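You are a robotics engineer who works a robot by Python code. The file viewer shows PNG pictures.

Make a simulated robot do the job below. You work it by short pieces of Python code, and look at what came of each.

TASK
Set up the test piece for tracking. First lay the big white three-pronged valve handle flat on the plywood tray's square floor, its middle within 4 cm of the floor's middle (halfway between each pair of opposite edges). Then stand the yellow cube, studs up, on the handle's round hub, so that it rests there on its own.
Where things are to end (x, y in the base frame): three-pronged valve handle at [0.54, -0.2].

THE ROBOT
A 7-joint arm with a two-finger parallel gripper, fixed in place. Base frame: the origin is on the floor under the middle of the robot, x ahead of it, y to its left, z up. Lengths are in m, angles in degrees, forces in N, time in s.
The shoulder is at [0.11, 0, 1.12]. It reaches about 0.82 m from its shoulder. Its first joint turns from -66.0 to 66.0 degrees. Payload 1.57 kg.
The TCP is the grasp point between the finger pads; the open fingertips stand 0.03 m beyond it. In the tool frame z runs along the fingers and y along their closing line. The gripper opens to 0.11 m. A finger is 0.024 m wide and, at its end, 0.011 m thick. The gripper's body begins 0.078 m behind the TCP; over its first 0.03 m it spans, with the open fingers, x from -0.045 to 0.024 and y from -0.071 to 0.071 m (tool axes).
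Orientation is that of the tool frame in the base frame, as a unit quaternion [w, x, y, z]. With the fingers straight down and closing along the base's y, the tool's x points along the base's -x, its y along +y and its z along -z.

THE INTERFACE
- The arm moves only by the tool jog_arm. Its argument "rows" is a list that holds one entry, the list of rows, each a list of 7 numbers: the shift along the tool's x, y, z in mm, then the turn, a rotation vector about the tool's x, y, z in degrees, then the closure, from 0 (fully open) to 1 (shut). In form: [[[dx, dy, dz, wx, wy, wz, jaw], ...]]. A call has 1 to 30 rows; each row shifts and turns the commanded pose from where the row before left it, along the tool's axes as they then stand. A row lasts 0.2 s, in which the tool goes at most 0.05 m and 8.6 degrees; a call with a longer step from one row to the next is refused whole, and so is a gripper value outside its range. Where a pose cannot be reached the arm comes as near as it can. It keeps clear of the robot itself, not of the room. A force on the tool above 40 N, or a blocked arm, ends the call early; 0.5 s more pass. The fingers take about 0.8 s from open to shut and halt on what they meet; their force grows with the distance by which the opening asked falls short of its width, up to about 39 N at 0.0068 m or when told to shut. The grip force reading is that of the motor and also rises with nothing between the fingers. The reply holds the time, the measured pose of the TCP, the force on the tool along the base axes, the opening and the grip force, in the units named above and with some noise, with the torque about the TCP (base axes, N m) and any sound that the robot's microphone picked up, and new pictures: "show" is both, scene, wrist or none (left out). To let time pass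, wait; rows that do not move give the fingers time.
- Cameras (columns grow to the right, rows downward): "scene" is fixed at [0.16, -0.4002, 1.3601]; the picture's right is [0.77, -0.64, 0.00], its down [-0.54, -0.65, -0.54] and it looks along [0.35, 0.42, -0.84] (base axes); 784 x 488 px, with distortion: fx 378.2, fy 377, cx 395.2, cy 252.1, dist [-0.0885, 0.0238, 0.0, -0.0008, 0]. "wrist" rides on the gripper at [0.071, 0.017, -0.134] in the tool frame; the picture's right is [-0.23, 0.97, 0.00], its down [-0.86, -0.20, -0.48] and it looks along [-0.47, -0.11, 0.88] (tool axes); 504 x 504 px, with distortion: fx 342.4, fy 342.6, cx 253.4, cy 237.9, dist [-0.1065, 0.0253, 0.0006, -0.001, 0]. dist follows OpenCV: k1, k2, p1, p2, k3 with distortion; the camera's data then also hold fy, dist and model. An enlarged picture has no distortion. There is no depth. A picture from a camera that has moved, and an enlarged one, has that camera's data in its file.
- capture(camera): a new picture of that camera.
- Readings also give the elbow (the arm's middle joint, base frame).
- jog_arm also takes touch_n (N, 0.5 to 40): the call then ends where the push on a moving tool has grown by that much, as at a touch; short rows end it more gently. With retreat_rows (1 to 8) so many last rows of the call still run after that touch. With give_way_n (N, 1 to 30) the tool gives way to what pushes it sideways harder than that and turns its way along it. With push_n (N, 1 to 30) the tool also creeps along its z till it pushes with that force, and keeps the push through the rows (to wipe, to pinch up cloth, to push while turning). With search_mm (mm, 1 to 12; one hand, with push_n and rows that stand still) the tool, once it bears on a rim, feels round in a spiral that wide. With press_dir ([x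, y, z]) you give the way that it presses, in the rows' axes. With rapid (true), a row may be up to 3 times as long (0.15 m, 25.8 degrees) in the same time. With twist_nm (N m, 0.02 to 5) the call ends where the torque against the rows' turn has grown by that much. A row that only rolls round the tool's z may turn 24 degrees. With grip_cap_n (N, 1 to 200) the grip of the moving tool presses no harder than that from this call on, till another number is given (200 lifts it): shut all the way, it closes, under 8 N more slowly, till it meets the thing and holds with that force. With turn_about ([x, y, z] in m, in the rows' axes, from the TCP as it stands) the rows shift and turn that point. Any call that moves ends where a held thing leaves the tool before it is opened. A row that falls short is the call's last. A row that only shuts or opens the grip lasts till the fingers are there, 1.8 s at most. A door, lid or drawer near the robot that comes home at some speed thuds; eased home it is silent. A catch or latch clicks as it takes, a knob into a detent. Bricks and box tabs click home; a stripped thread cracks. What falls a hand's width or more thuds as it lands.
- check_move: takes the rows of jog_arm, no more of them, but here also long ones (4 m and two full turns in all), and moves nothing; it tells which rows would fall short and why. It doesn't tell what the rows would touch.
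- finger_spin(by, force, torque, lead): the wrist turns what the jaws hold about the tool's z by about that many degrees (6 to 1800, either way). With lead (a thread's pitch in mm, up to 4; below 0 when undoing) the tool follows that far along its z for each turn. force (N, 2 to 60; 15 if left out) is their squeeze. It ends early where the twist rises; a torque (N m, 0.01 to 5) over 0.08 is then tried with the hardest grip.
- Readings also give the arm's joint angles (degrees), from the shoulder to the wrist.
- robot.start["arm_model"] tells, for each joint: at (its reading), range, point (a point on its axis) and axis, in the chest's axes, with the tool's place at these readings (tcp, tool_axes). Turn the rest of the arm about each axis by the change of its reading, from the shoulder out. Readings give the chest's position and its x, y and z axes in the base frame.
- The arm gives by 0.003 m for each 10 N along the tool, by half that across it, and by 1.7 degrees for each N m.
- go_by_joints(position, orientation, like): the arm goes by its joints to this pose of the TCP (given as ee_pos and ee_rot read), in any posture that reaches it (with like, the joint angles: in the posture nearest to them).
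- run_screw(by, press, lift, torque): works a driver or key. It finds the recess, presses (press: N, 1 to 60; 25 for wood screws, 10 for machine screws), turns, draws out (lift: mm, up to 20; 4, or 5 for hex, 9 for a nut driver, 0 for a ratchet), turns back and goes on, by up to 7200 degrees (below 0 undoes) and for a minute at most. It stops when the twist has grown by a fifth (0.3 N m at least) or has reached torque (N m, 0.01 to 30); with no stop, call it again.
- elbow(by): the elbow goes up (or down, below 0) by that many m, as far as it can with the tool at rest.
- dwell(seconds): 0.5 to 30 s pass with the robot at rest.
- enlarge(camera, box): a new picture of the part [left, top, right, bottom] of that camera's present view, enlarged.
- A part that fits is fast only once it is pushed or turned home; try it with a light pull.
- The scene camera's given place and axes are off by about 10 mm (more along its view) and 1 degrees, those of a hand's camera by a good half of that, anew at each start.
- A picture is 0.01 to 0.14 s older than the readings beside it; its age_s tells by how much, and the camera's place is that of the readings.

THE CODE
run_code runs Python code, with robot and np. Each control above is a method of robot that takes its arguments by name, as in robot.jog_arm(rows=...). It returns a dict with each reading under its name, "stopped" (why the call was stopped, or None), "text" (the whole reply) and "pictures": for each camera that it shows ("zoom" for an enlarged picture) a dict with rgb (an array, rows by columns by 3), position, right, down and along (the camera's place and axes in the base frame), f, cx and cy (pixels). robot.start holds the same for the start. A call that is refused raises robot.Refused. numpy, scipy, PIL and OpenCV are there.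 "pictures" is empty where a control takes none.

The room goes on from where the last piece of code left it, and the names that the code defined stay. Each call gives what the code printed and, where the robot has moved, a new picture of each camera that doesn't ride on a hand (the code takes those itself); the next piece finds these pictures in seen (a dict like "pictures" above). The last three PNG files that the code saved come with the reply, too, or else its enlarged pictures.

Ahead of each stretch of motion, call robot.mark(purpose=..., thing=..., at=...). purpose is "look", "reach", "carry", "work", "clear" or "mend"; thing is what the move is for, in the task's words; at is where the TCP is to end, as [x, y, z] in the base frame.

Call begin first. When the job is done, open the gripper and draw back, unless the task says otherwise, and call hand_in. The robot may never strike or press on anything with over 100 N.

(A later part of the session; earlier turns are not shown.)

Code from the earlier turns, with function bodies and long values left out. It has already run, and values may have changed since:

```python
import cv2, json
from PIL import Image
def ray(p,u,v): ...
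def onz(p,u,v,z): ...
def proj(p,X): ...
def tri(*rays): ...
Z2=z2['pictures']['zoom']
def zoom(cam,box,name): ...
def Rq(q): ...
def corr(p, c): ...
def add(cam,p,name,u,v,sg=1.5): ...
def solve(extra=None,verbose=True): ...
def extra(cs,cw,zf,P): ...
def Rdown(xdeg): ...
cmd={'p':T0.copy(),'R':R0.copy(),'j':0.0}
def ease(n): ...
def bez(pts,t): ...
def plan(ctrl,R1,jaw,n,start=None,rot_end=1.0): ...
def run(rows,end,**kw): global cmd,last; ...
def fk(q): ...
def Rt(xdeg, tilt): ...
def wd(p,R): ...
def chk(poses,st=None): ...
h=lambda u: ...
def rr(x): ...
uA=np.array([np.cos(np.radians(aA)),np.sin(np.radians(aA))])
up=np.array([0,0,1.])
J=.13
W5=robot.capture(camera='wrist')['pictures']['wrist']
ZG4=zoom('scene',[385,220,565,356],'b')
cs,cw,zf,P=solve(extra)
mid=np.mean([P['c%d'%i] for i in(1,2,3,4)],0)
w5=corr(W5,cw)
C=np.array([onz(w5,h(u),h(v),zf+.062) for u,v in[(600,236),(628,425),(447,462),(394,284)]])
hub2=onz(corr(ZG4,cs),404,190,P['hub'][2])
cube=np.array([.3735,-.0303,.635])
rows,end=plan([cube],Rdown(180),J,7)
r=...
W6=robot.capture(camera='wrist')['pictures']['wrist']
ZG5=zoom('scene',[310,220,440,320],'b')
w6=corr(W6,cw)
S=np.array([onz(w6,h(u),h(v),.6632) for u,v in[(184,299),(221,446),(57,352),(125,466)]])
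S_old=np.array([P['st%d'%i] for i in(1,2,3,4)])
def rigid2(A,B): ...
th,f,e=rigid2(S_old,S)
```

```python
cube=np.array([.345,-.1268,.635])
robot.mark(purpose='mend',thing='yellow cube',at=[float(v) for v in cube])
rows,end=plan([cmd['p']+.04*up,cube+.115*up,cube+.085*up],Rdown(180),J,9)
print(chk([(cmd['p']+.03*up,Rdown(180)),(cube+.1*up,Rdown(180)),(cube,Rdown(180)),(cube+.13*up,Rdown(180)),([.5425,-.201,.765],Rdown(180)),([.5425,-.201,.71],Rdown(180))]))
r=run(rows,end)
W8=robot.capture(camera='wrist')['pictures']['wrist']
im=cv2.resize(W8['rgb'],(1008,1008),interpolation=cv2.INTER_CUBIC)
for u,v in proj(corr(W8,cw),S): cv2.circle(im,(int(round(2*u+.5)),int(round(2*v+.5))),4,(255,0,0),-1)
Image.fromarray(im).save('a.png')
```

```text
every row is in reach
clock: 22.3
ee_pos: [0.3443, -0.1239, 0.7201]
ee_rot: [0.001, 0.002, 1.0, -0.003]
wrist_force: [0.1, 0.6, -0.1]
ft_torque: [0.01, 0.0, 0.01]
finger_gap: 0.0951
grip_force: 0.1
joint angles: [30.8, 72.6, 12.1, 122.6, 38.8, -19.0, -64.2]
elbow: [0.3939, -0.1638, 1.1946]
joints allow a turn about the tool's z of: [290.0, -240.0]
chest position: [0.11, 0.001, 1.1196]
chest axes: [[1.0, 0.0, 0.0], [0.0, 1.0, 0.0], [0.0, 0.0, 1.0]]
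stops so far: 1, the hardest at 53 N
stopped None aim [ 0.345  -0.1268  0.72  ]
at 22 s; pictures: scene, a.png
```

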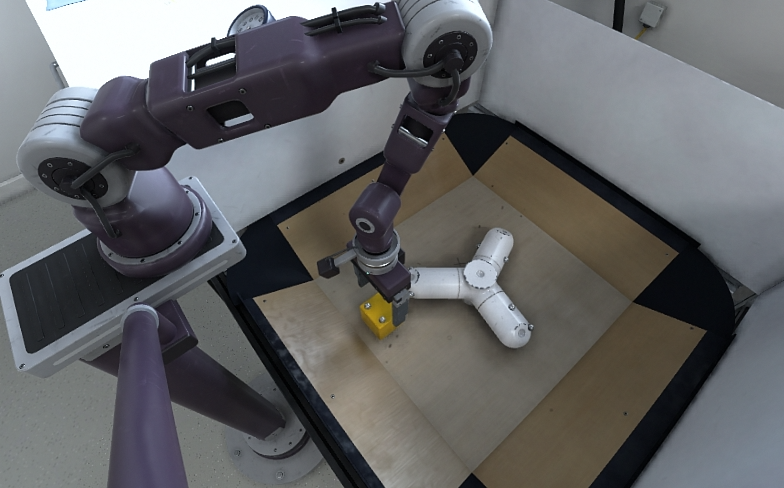

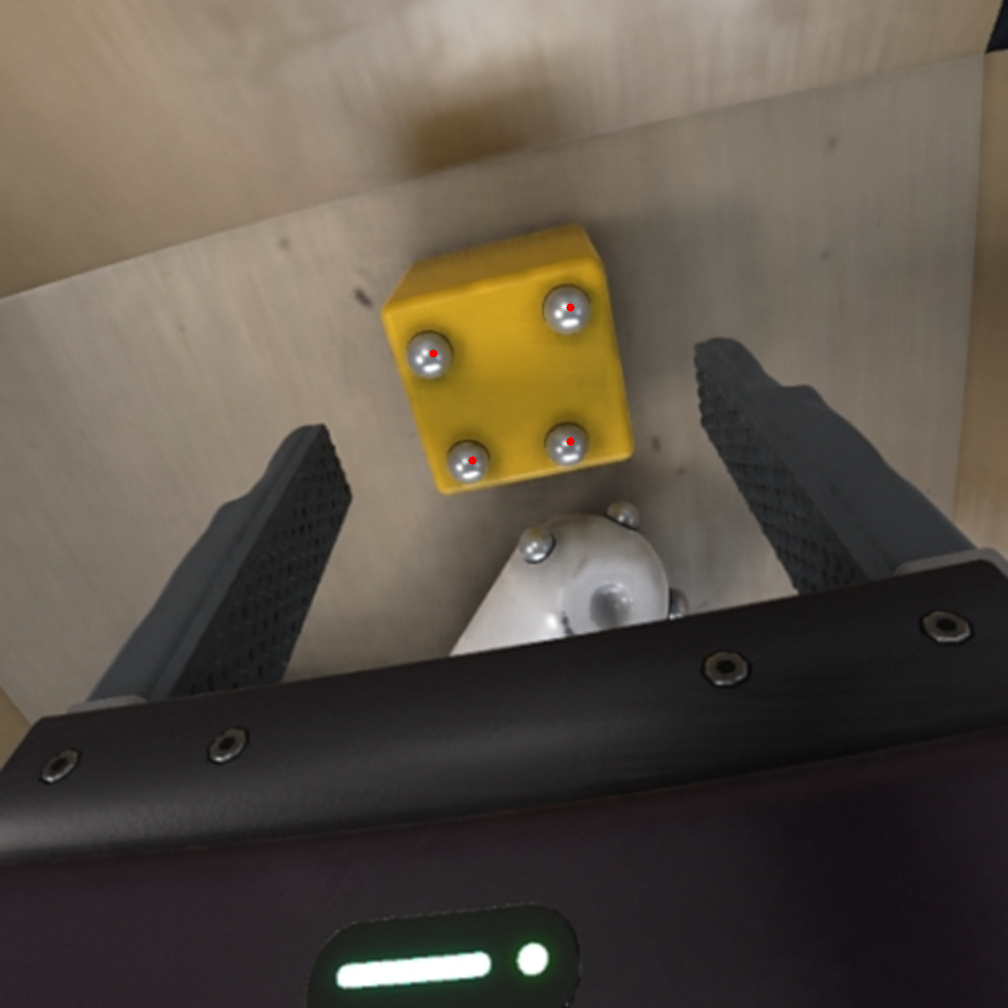

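```python
cube=np.array([.3455,-.1285,.634])
robot.mark(purpose='reach',thing='yellow cube',at=[float(v) for v in cube])
step=cmd['R'].T@(cube-cmd['p'])*1000/17
r=run([[*map(float,step),0,0,0,J]]*17,dict(cmd,p=cube),touch_n=6)
W9=robot.capture(camera='wrist')['pictures']['wrist']
u,v=proj(corr(W9,cw),[.345,-.127,.660])[0];px=W9['rgb'][int(v)-2:int(v)+3,int(u)-2:int(u)+3].reshape(-1,3).mean(0);print(u,v,px)
if not r['stopped'] and px[0]>2.5*px[2] and px[0]>60:
    r=run([[0,0,0,0,0,0,1]],dict(cmd,j=1),grip_cap_n=20)
T9=np.array(r['ee_pos']);R9=Rq(r['ee_rot'])
W9=robot.capture(camera='wrist')['pictures']['wrist']
Image.fromarray(W9['rgb']).resize((1008,1008),Image.LANCZOS).save('a.png')
ZG8=zoom('scene',[335,270,430,355],'b')
```

```text
clock: 26.9
ee_pos: [0.3432, -0.1271, 0.6342]
ee_rot: [-0.002, 0.001, 1.0, -0.001]
wrist_force: [-0.5, -0.1, -0.1]
ft_torque: [0.02, 0.02, 0.02]
finger_gap: 0.0951
grip_force: 0.0
joint angles: [31.5, 87.7, 11.6, 109.3, 36.0, -20.4, -65.1]
elbow: [0.399, -0.1711, 1.1094]
joints allow a turn about the tool's z of: [290.0, -240.0]
chest position: [0.11, 0.001, 1.1196]
chest axes: [[1.0, 0.0, 0.0], [0.0, 1.0, 0.0], [0.0, 0.0, 1.0]]
stops so far: 1, the hardest at 53 N
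stopped None aim [ 0.3455 -0.1285  0.634 ]
261.3029607734374 279.3853056461155 [133.36 107.08  36.76]
clock: 28.9
ee_pos: [0.3431, -0.127, 0.6343]
ee_rot: [-0.002, 0.001, 1.0, -0.001]
wrist_force: [1.1, 0.0, 0.4]
mean force: [-0.03, -0.12, 0.22]
ft_torque: [0.03, 0.03, 0.03]
finger_gap: 0.0649
grip_force: 19.5
joint angles: [31.6, 87.7, 11.6, 109.3, 35.9, -20.4, -65.1]
elbow: [0.399, -0.1711, 1.1094]
joints allow a turn about the tool's z of: [290.0, -240.0]
chest position: [0.11, 0.001, 1.1196]
chest axes: [[1.0, 0.0, 0.0], [0.0, 1.0, 0.0], [0.0, 0.0, 1.0]]
stops so far: 1, the hardest at 53 N
stopped None aim [ 0.3455 -0.1285  0.634 ]
at 29 s; pictures: scene, a.png, b.png
```

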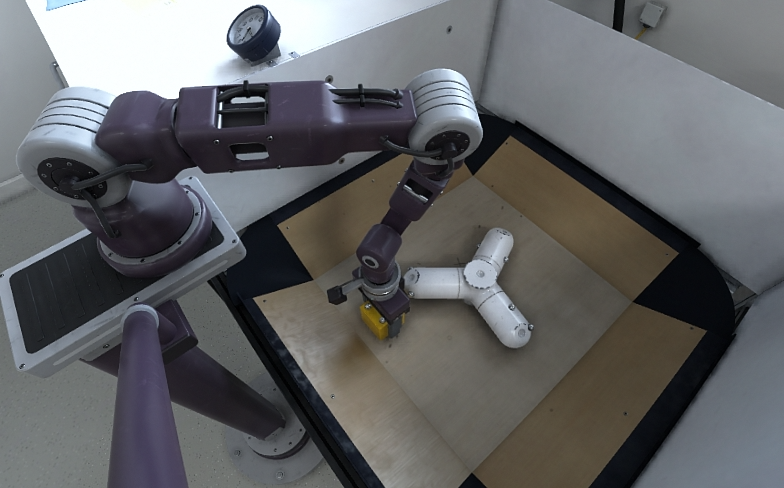

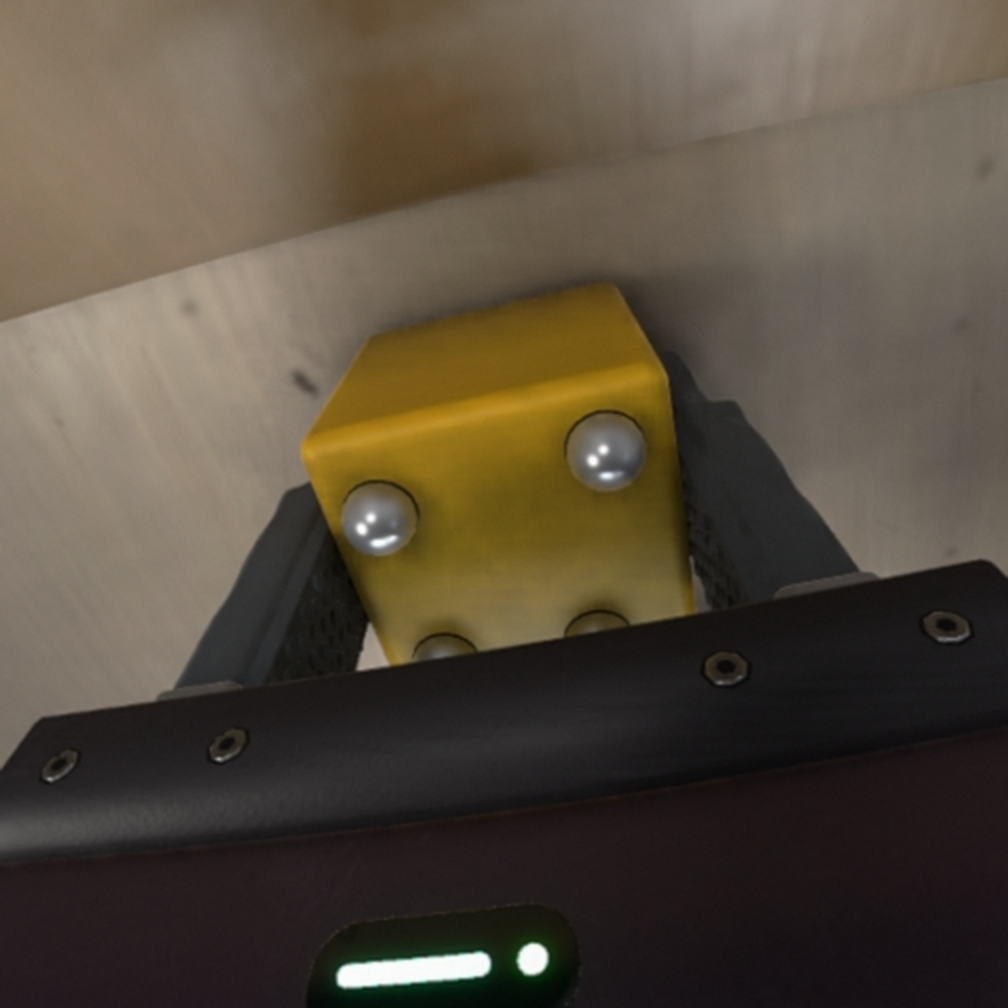

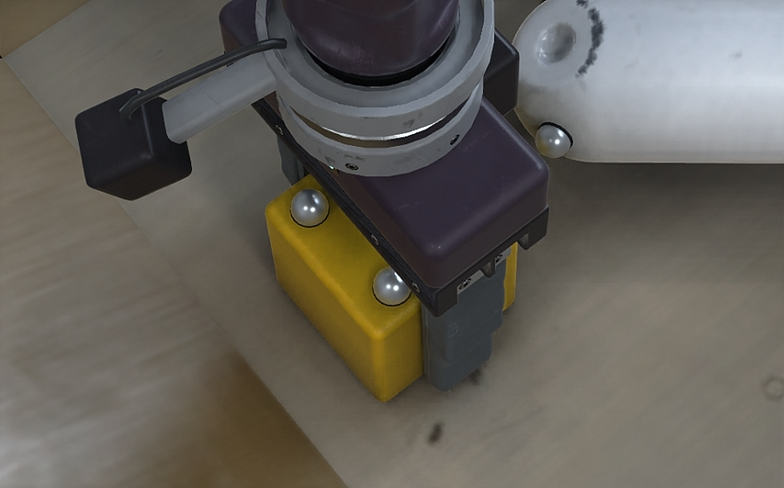

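```python
off=np.array([.345,-.127,zf])-T9   # cube's bottom centre from the TCP
place=hub2-off;print('place',place)
ctrl=[cmd['p']+.12*up,cmd['p']+.19*up,place+.08*up,place+.018*up]
Q=np.array([bez([cmd['p']]+ctrl,t) for t in np.linspace(0,1,200)])+off+.032*up
ax=np.array([np.r_[hub2[:2]+u*uA,.6365] for u in np.linspace(0,.135,40)])
cl=min(np.linalg.norm(np.maximum(np.abs(ax-q)-[.033,.05,.032],0),axis=1).min()-.033 for q in Q);print('clearance',cl)
if cl>.015:
    robot.mark(purpose='carry',thing='yellow cube',at=[float(v) for v in place])
    rows,end=plan(ctrl,cmd['R'],1,16)
    r=run(rows,end)
    T10=np.array(r['ee_pos']);R10=Rq(r['ee_rot'])
    W10=robot.capture(camera='wrist')['pictures']['wrist']
    Image.fromarray(W10['rgb']).resize((1008,1008),Image.LANCZOS).save('a.png')
    ZG9=zoom('scene',[385,220,565,356],'b')
```

```text
place [ 0.5406 -0.201   0.7164]
clearance 0.02509979263579458
clock: 32.6
ee_pos: [0.5386, -0.2003, 0.7346]
ee_rot: [-0.001, 0.0, 1.0, 0.0]
wrist_force: [0.3, 0.5, -0.6]
ft_torque: [0.02, 0.0, -0.01]
finger_gap: 0.0649
grip_force: 19.3
joint angles: [10.8, 79.2, -17.5, 70.1, 30.5, 35.1, -39.8]
elbow: [0.4382, -0.0763, 1.158]
joints allow a turn about the tool's z of: [230.0, -200.0]
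chest position: [0.11, 0.001, 1.1196]
chest axes: [[1.0, 0.0, 0.0], [0.0, 1.0, 0.0], [0.0, 0.0, 1.0]]
stops so far: 1, the hardest at 53 N
stopped None aim [ 0.5406 -0.201   0.7344]
at 33 s; pictures: scene, a.png, b.png
```

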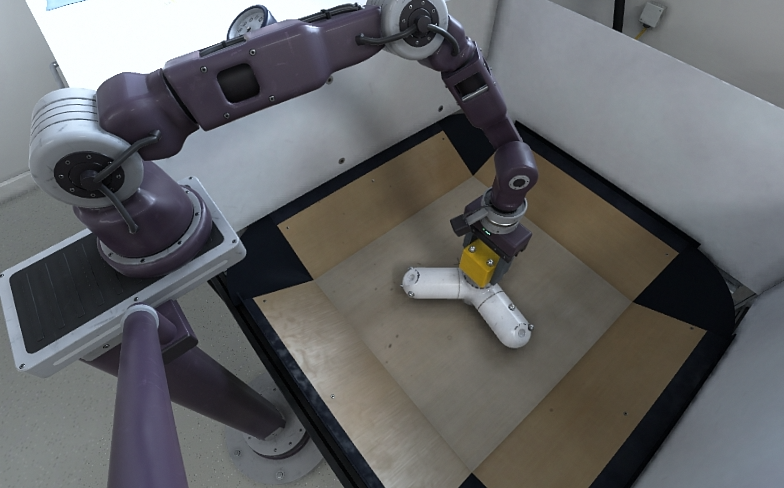

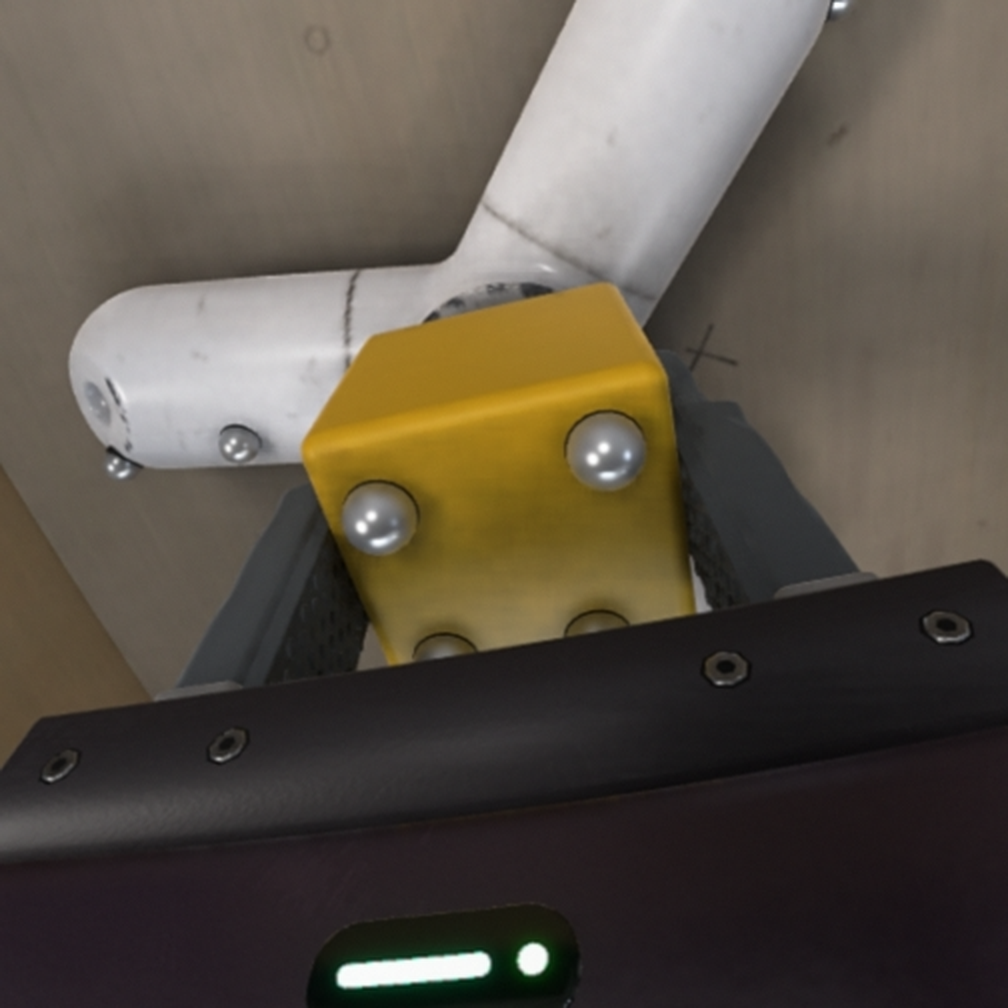

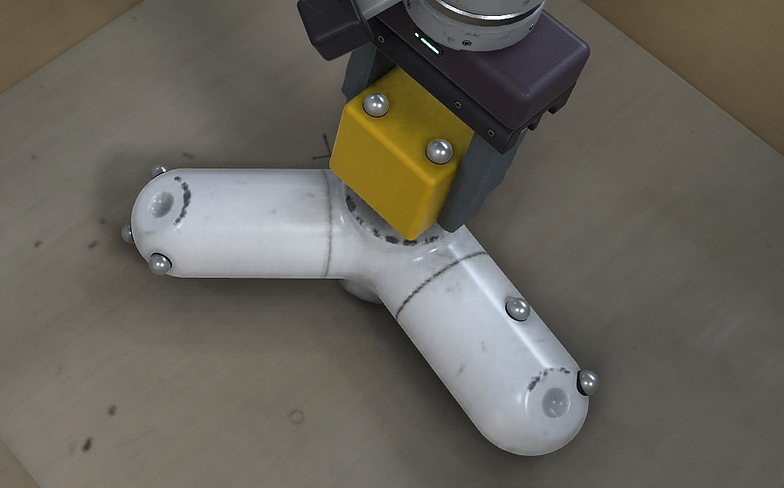

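```python
d=place-T10-.004*up
rows=[]
for i in range(8):
    st=np.r_[d[:2]*(.25 if i<4 else 0),d[2]*(.17 if i<4 else .08)]
    rows.append([*map(float,cmd['R'].T@st*1000),0,0,0,1])
r=run(rows,dict(cmd,p=cmd['p']+d),touch_n=3)
W11=robot.capture(camera='wrist')['pictures']['wrist']
Image.fromarray(W11['rgb']).resize((1008,1008),Image.LANCZOS).save('a.png')
ZG10=zoom('scene',[430,230,540,310],'b')
```

```text
clock: 34.7
ee_pos: [0.5398, -0.1998, 0.7162]
ee_rot: [-0.002, 0.0, 1.0, 0.0]
wrist_force: [-0.3, 0.8, 0.4]
ft_torque: [-0.04, 0.03, -0.02]
finger_gap: 0.0649
grip_force: 19.5
joint angles: [10.6, 82.8, -18.7, 66.5, 32.7, 35.8, -40.5]
elbow: [0.4422, -0.0694, 1.1417]
joints allow a turn about the tool's z of: [230.0, -200.0]
chest position: [0.11, 0.001, 1.1196]
chest axes: [[1.0, 0.0, 0.0], [0.0, 1.0, 0.0], [0.0, 0.0, 1.0]]
stops so far: 1, the hardest at 53 N
stopped in row 8: the force on the tool changed by as much as was asked; the commanded pose now lies on the row's line, as far along as the tool got
stopped stopped in row 8: the force on the tool changed by as much as was asked; the commanded pose now lies on the row's line, as far along as the tool got aim [ 0.5426 -0.2017  0.7123]
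at 35 s; pictures: scene, a.png, b.png
```

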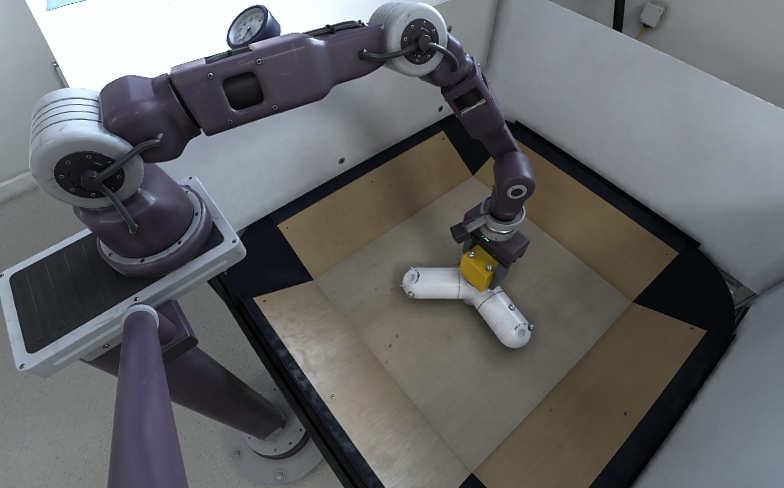

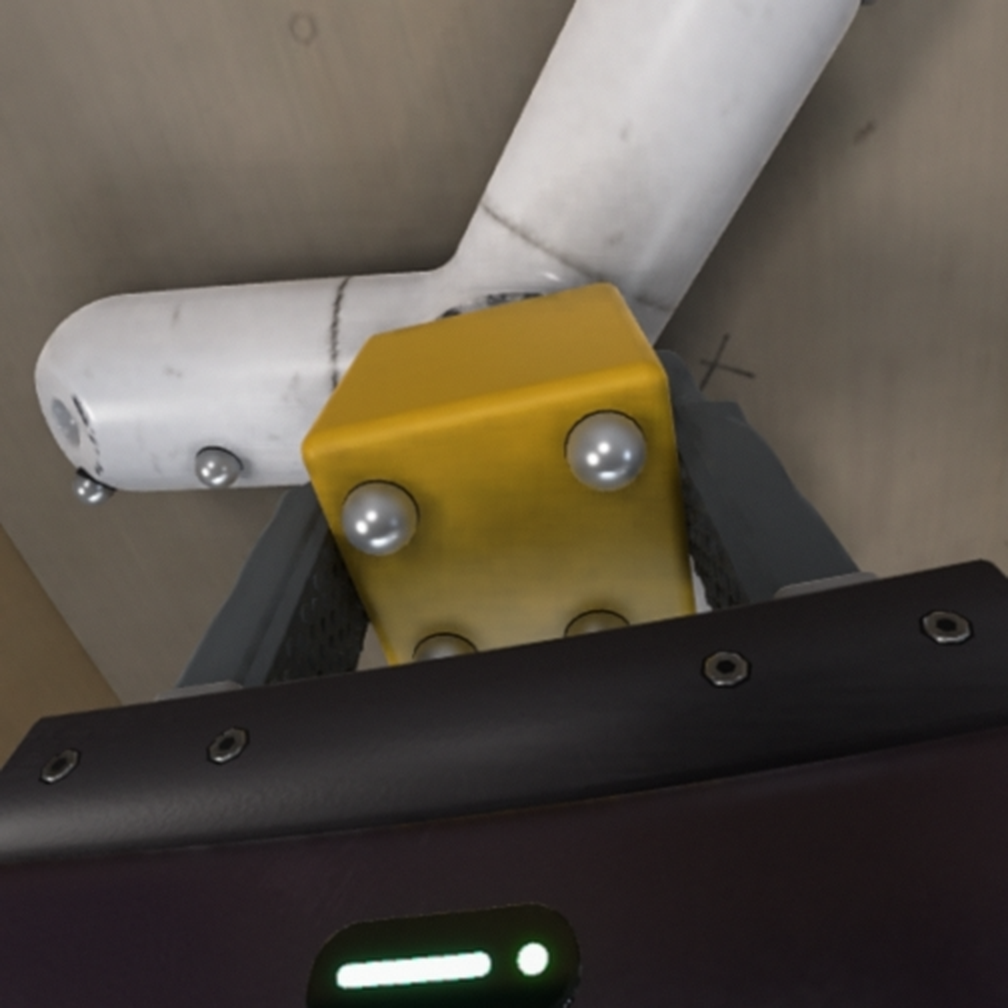

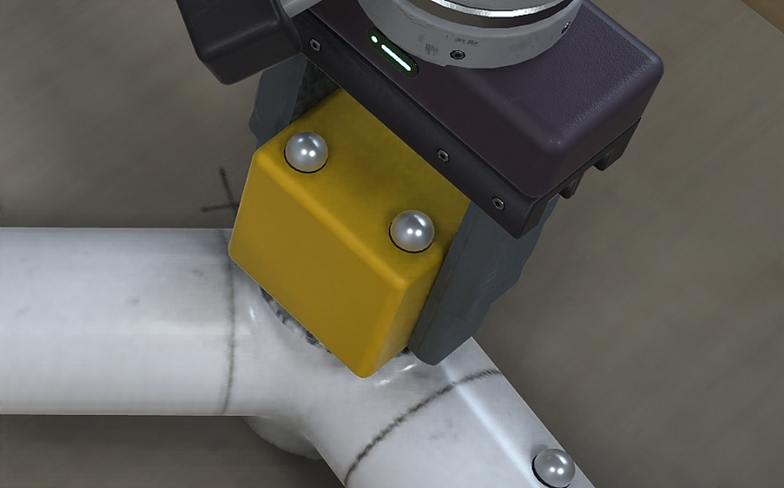

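```python
top=cmd['p']+.17*up
robot.mark(purpose='clear',thing='yellow cube',at=[float(v) for v in top])
rows,end=plan([top],cmd['R'],0,9,start=dict(cmd,j=0))
r=run([[0,0,0,0,0,0,0]]+rows,end)
W12=robot.capture(camera='wrist')['pictures']['wrist']
Image.fromarray(W12['rgb']).resize((1008,1008),Image.LANCZOS).save('a.png')
ZG11=zoom('scene',[385,220,565,356],'b')
Sx=S_old-[.374,-.0303,zf]+hub2
print(proj(corr(W12,cw),Sx)*2+.5,proj(corr(ZG11,cs),Sx))
```

```text
clock: 37.9
ee_pos: [0.5394, -0.1998, 0.8859]
ee_rot: [-0.002, 0.0, 1.0, 0.0]
wrist_force: [-1.2, -0.7, 0.0]
ft_torque: [0.03, 0.02, 0.0]
finger_gap: 0.1101
grip_force: 0.0
joint angles: [7.3, 59.6, -23.3, 78.1, 27.1, 47.9, -38.5]
elbow: [0.4109, -0.0508, 1.2666]
joints allow a turn about the tool's z of: [230.0, -200.0]
chest position: [0.11, 0.001, 1.1196]
chest axes: [[1.0, 0.0, 0.0], [0.0, 1.0, 0.0], [0.0, 0.0, 1.0]]
stops so far: 1, the hardest at 53 N
stopped None aim [ 0.5398 -0.1998  0.8862]
[[550.0568 259.7435]
 [551.2079 362.2704]
 [451.0599 293.5625]
 [478.0563 375.5116]] [[373.1915 124.5118]
 [436.5527  93.2269]
 [434.9071 170.4402]
 [477.979  131.3435]]
at 38 s; pictures: scene, a.png, b.png
```

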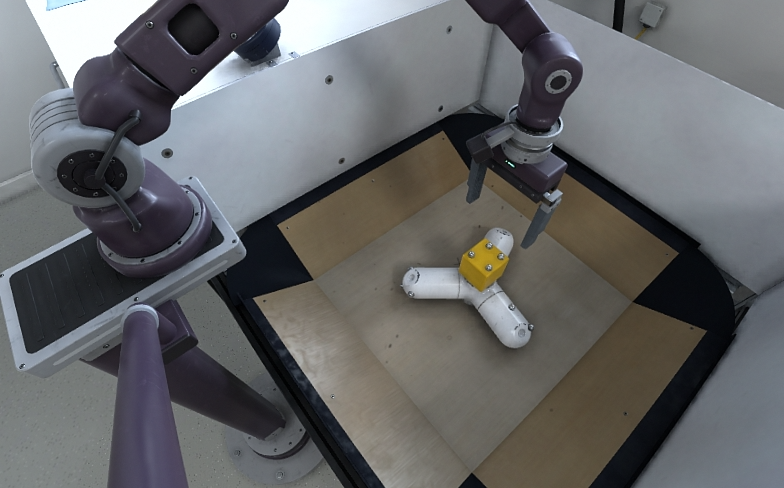

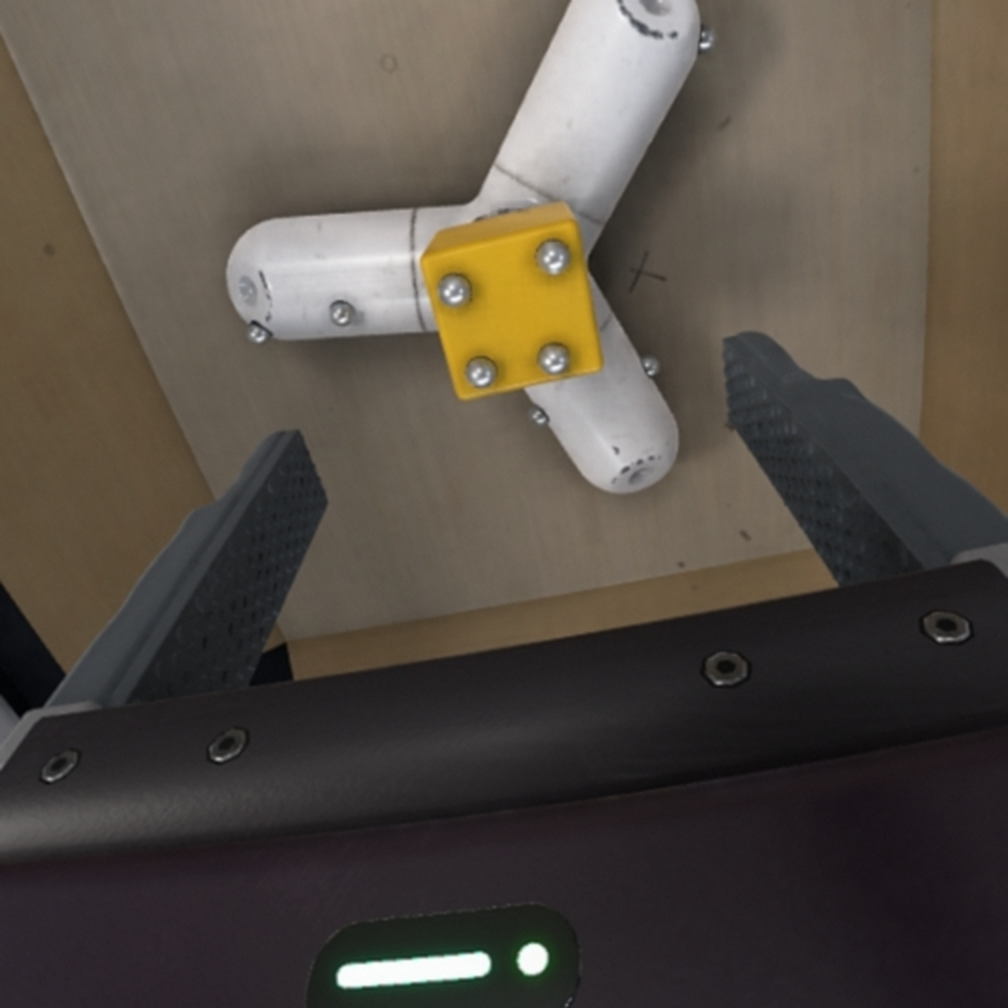

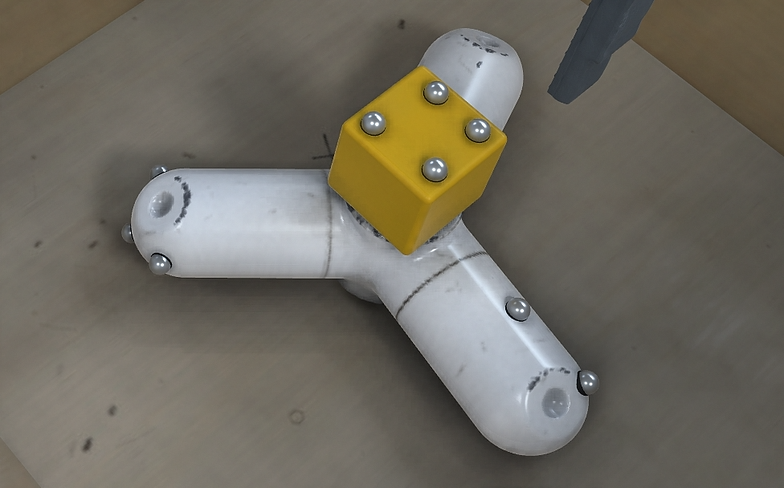

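Request:
hand_in()

```text
Handed in.
```

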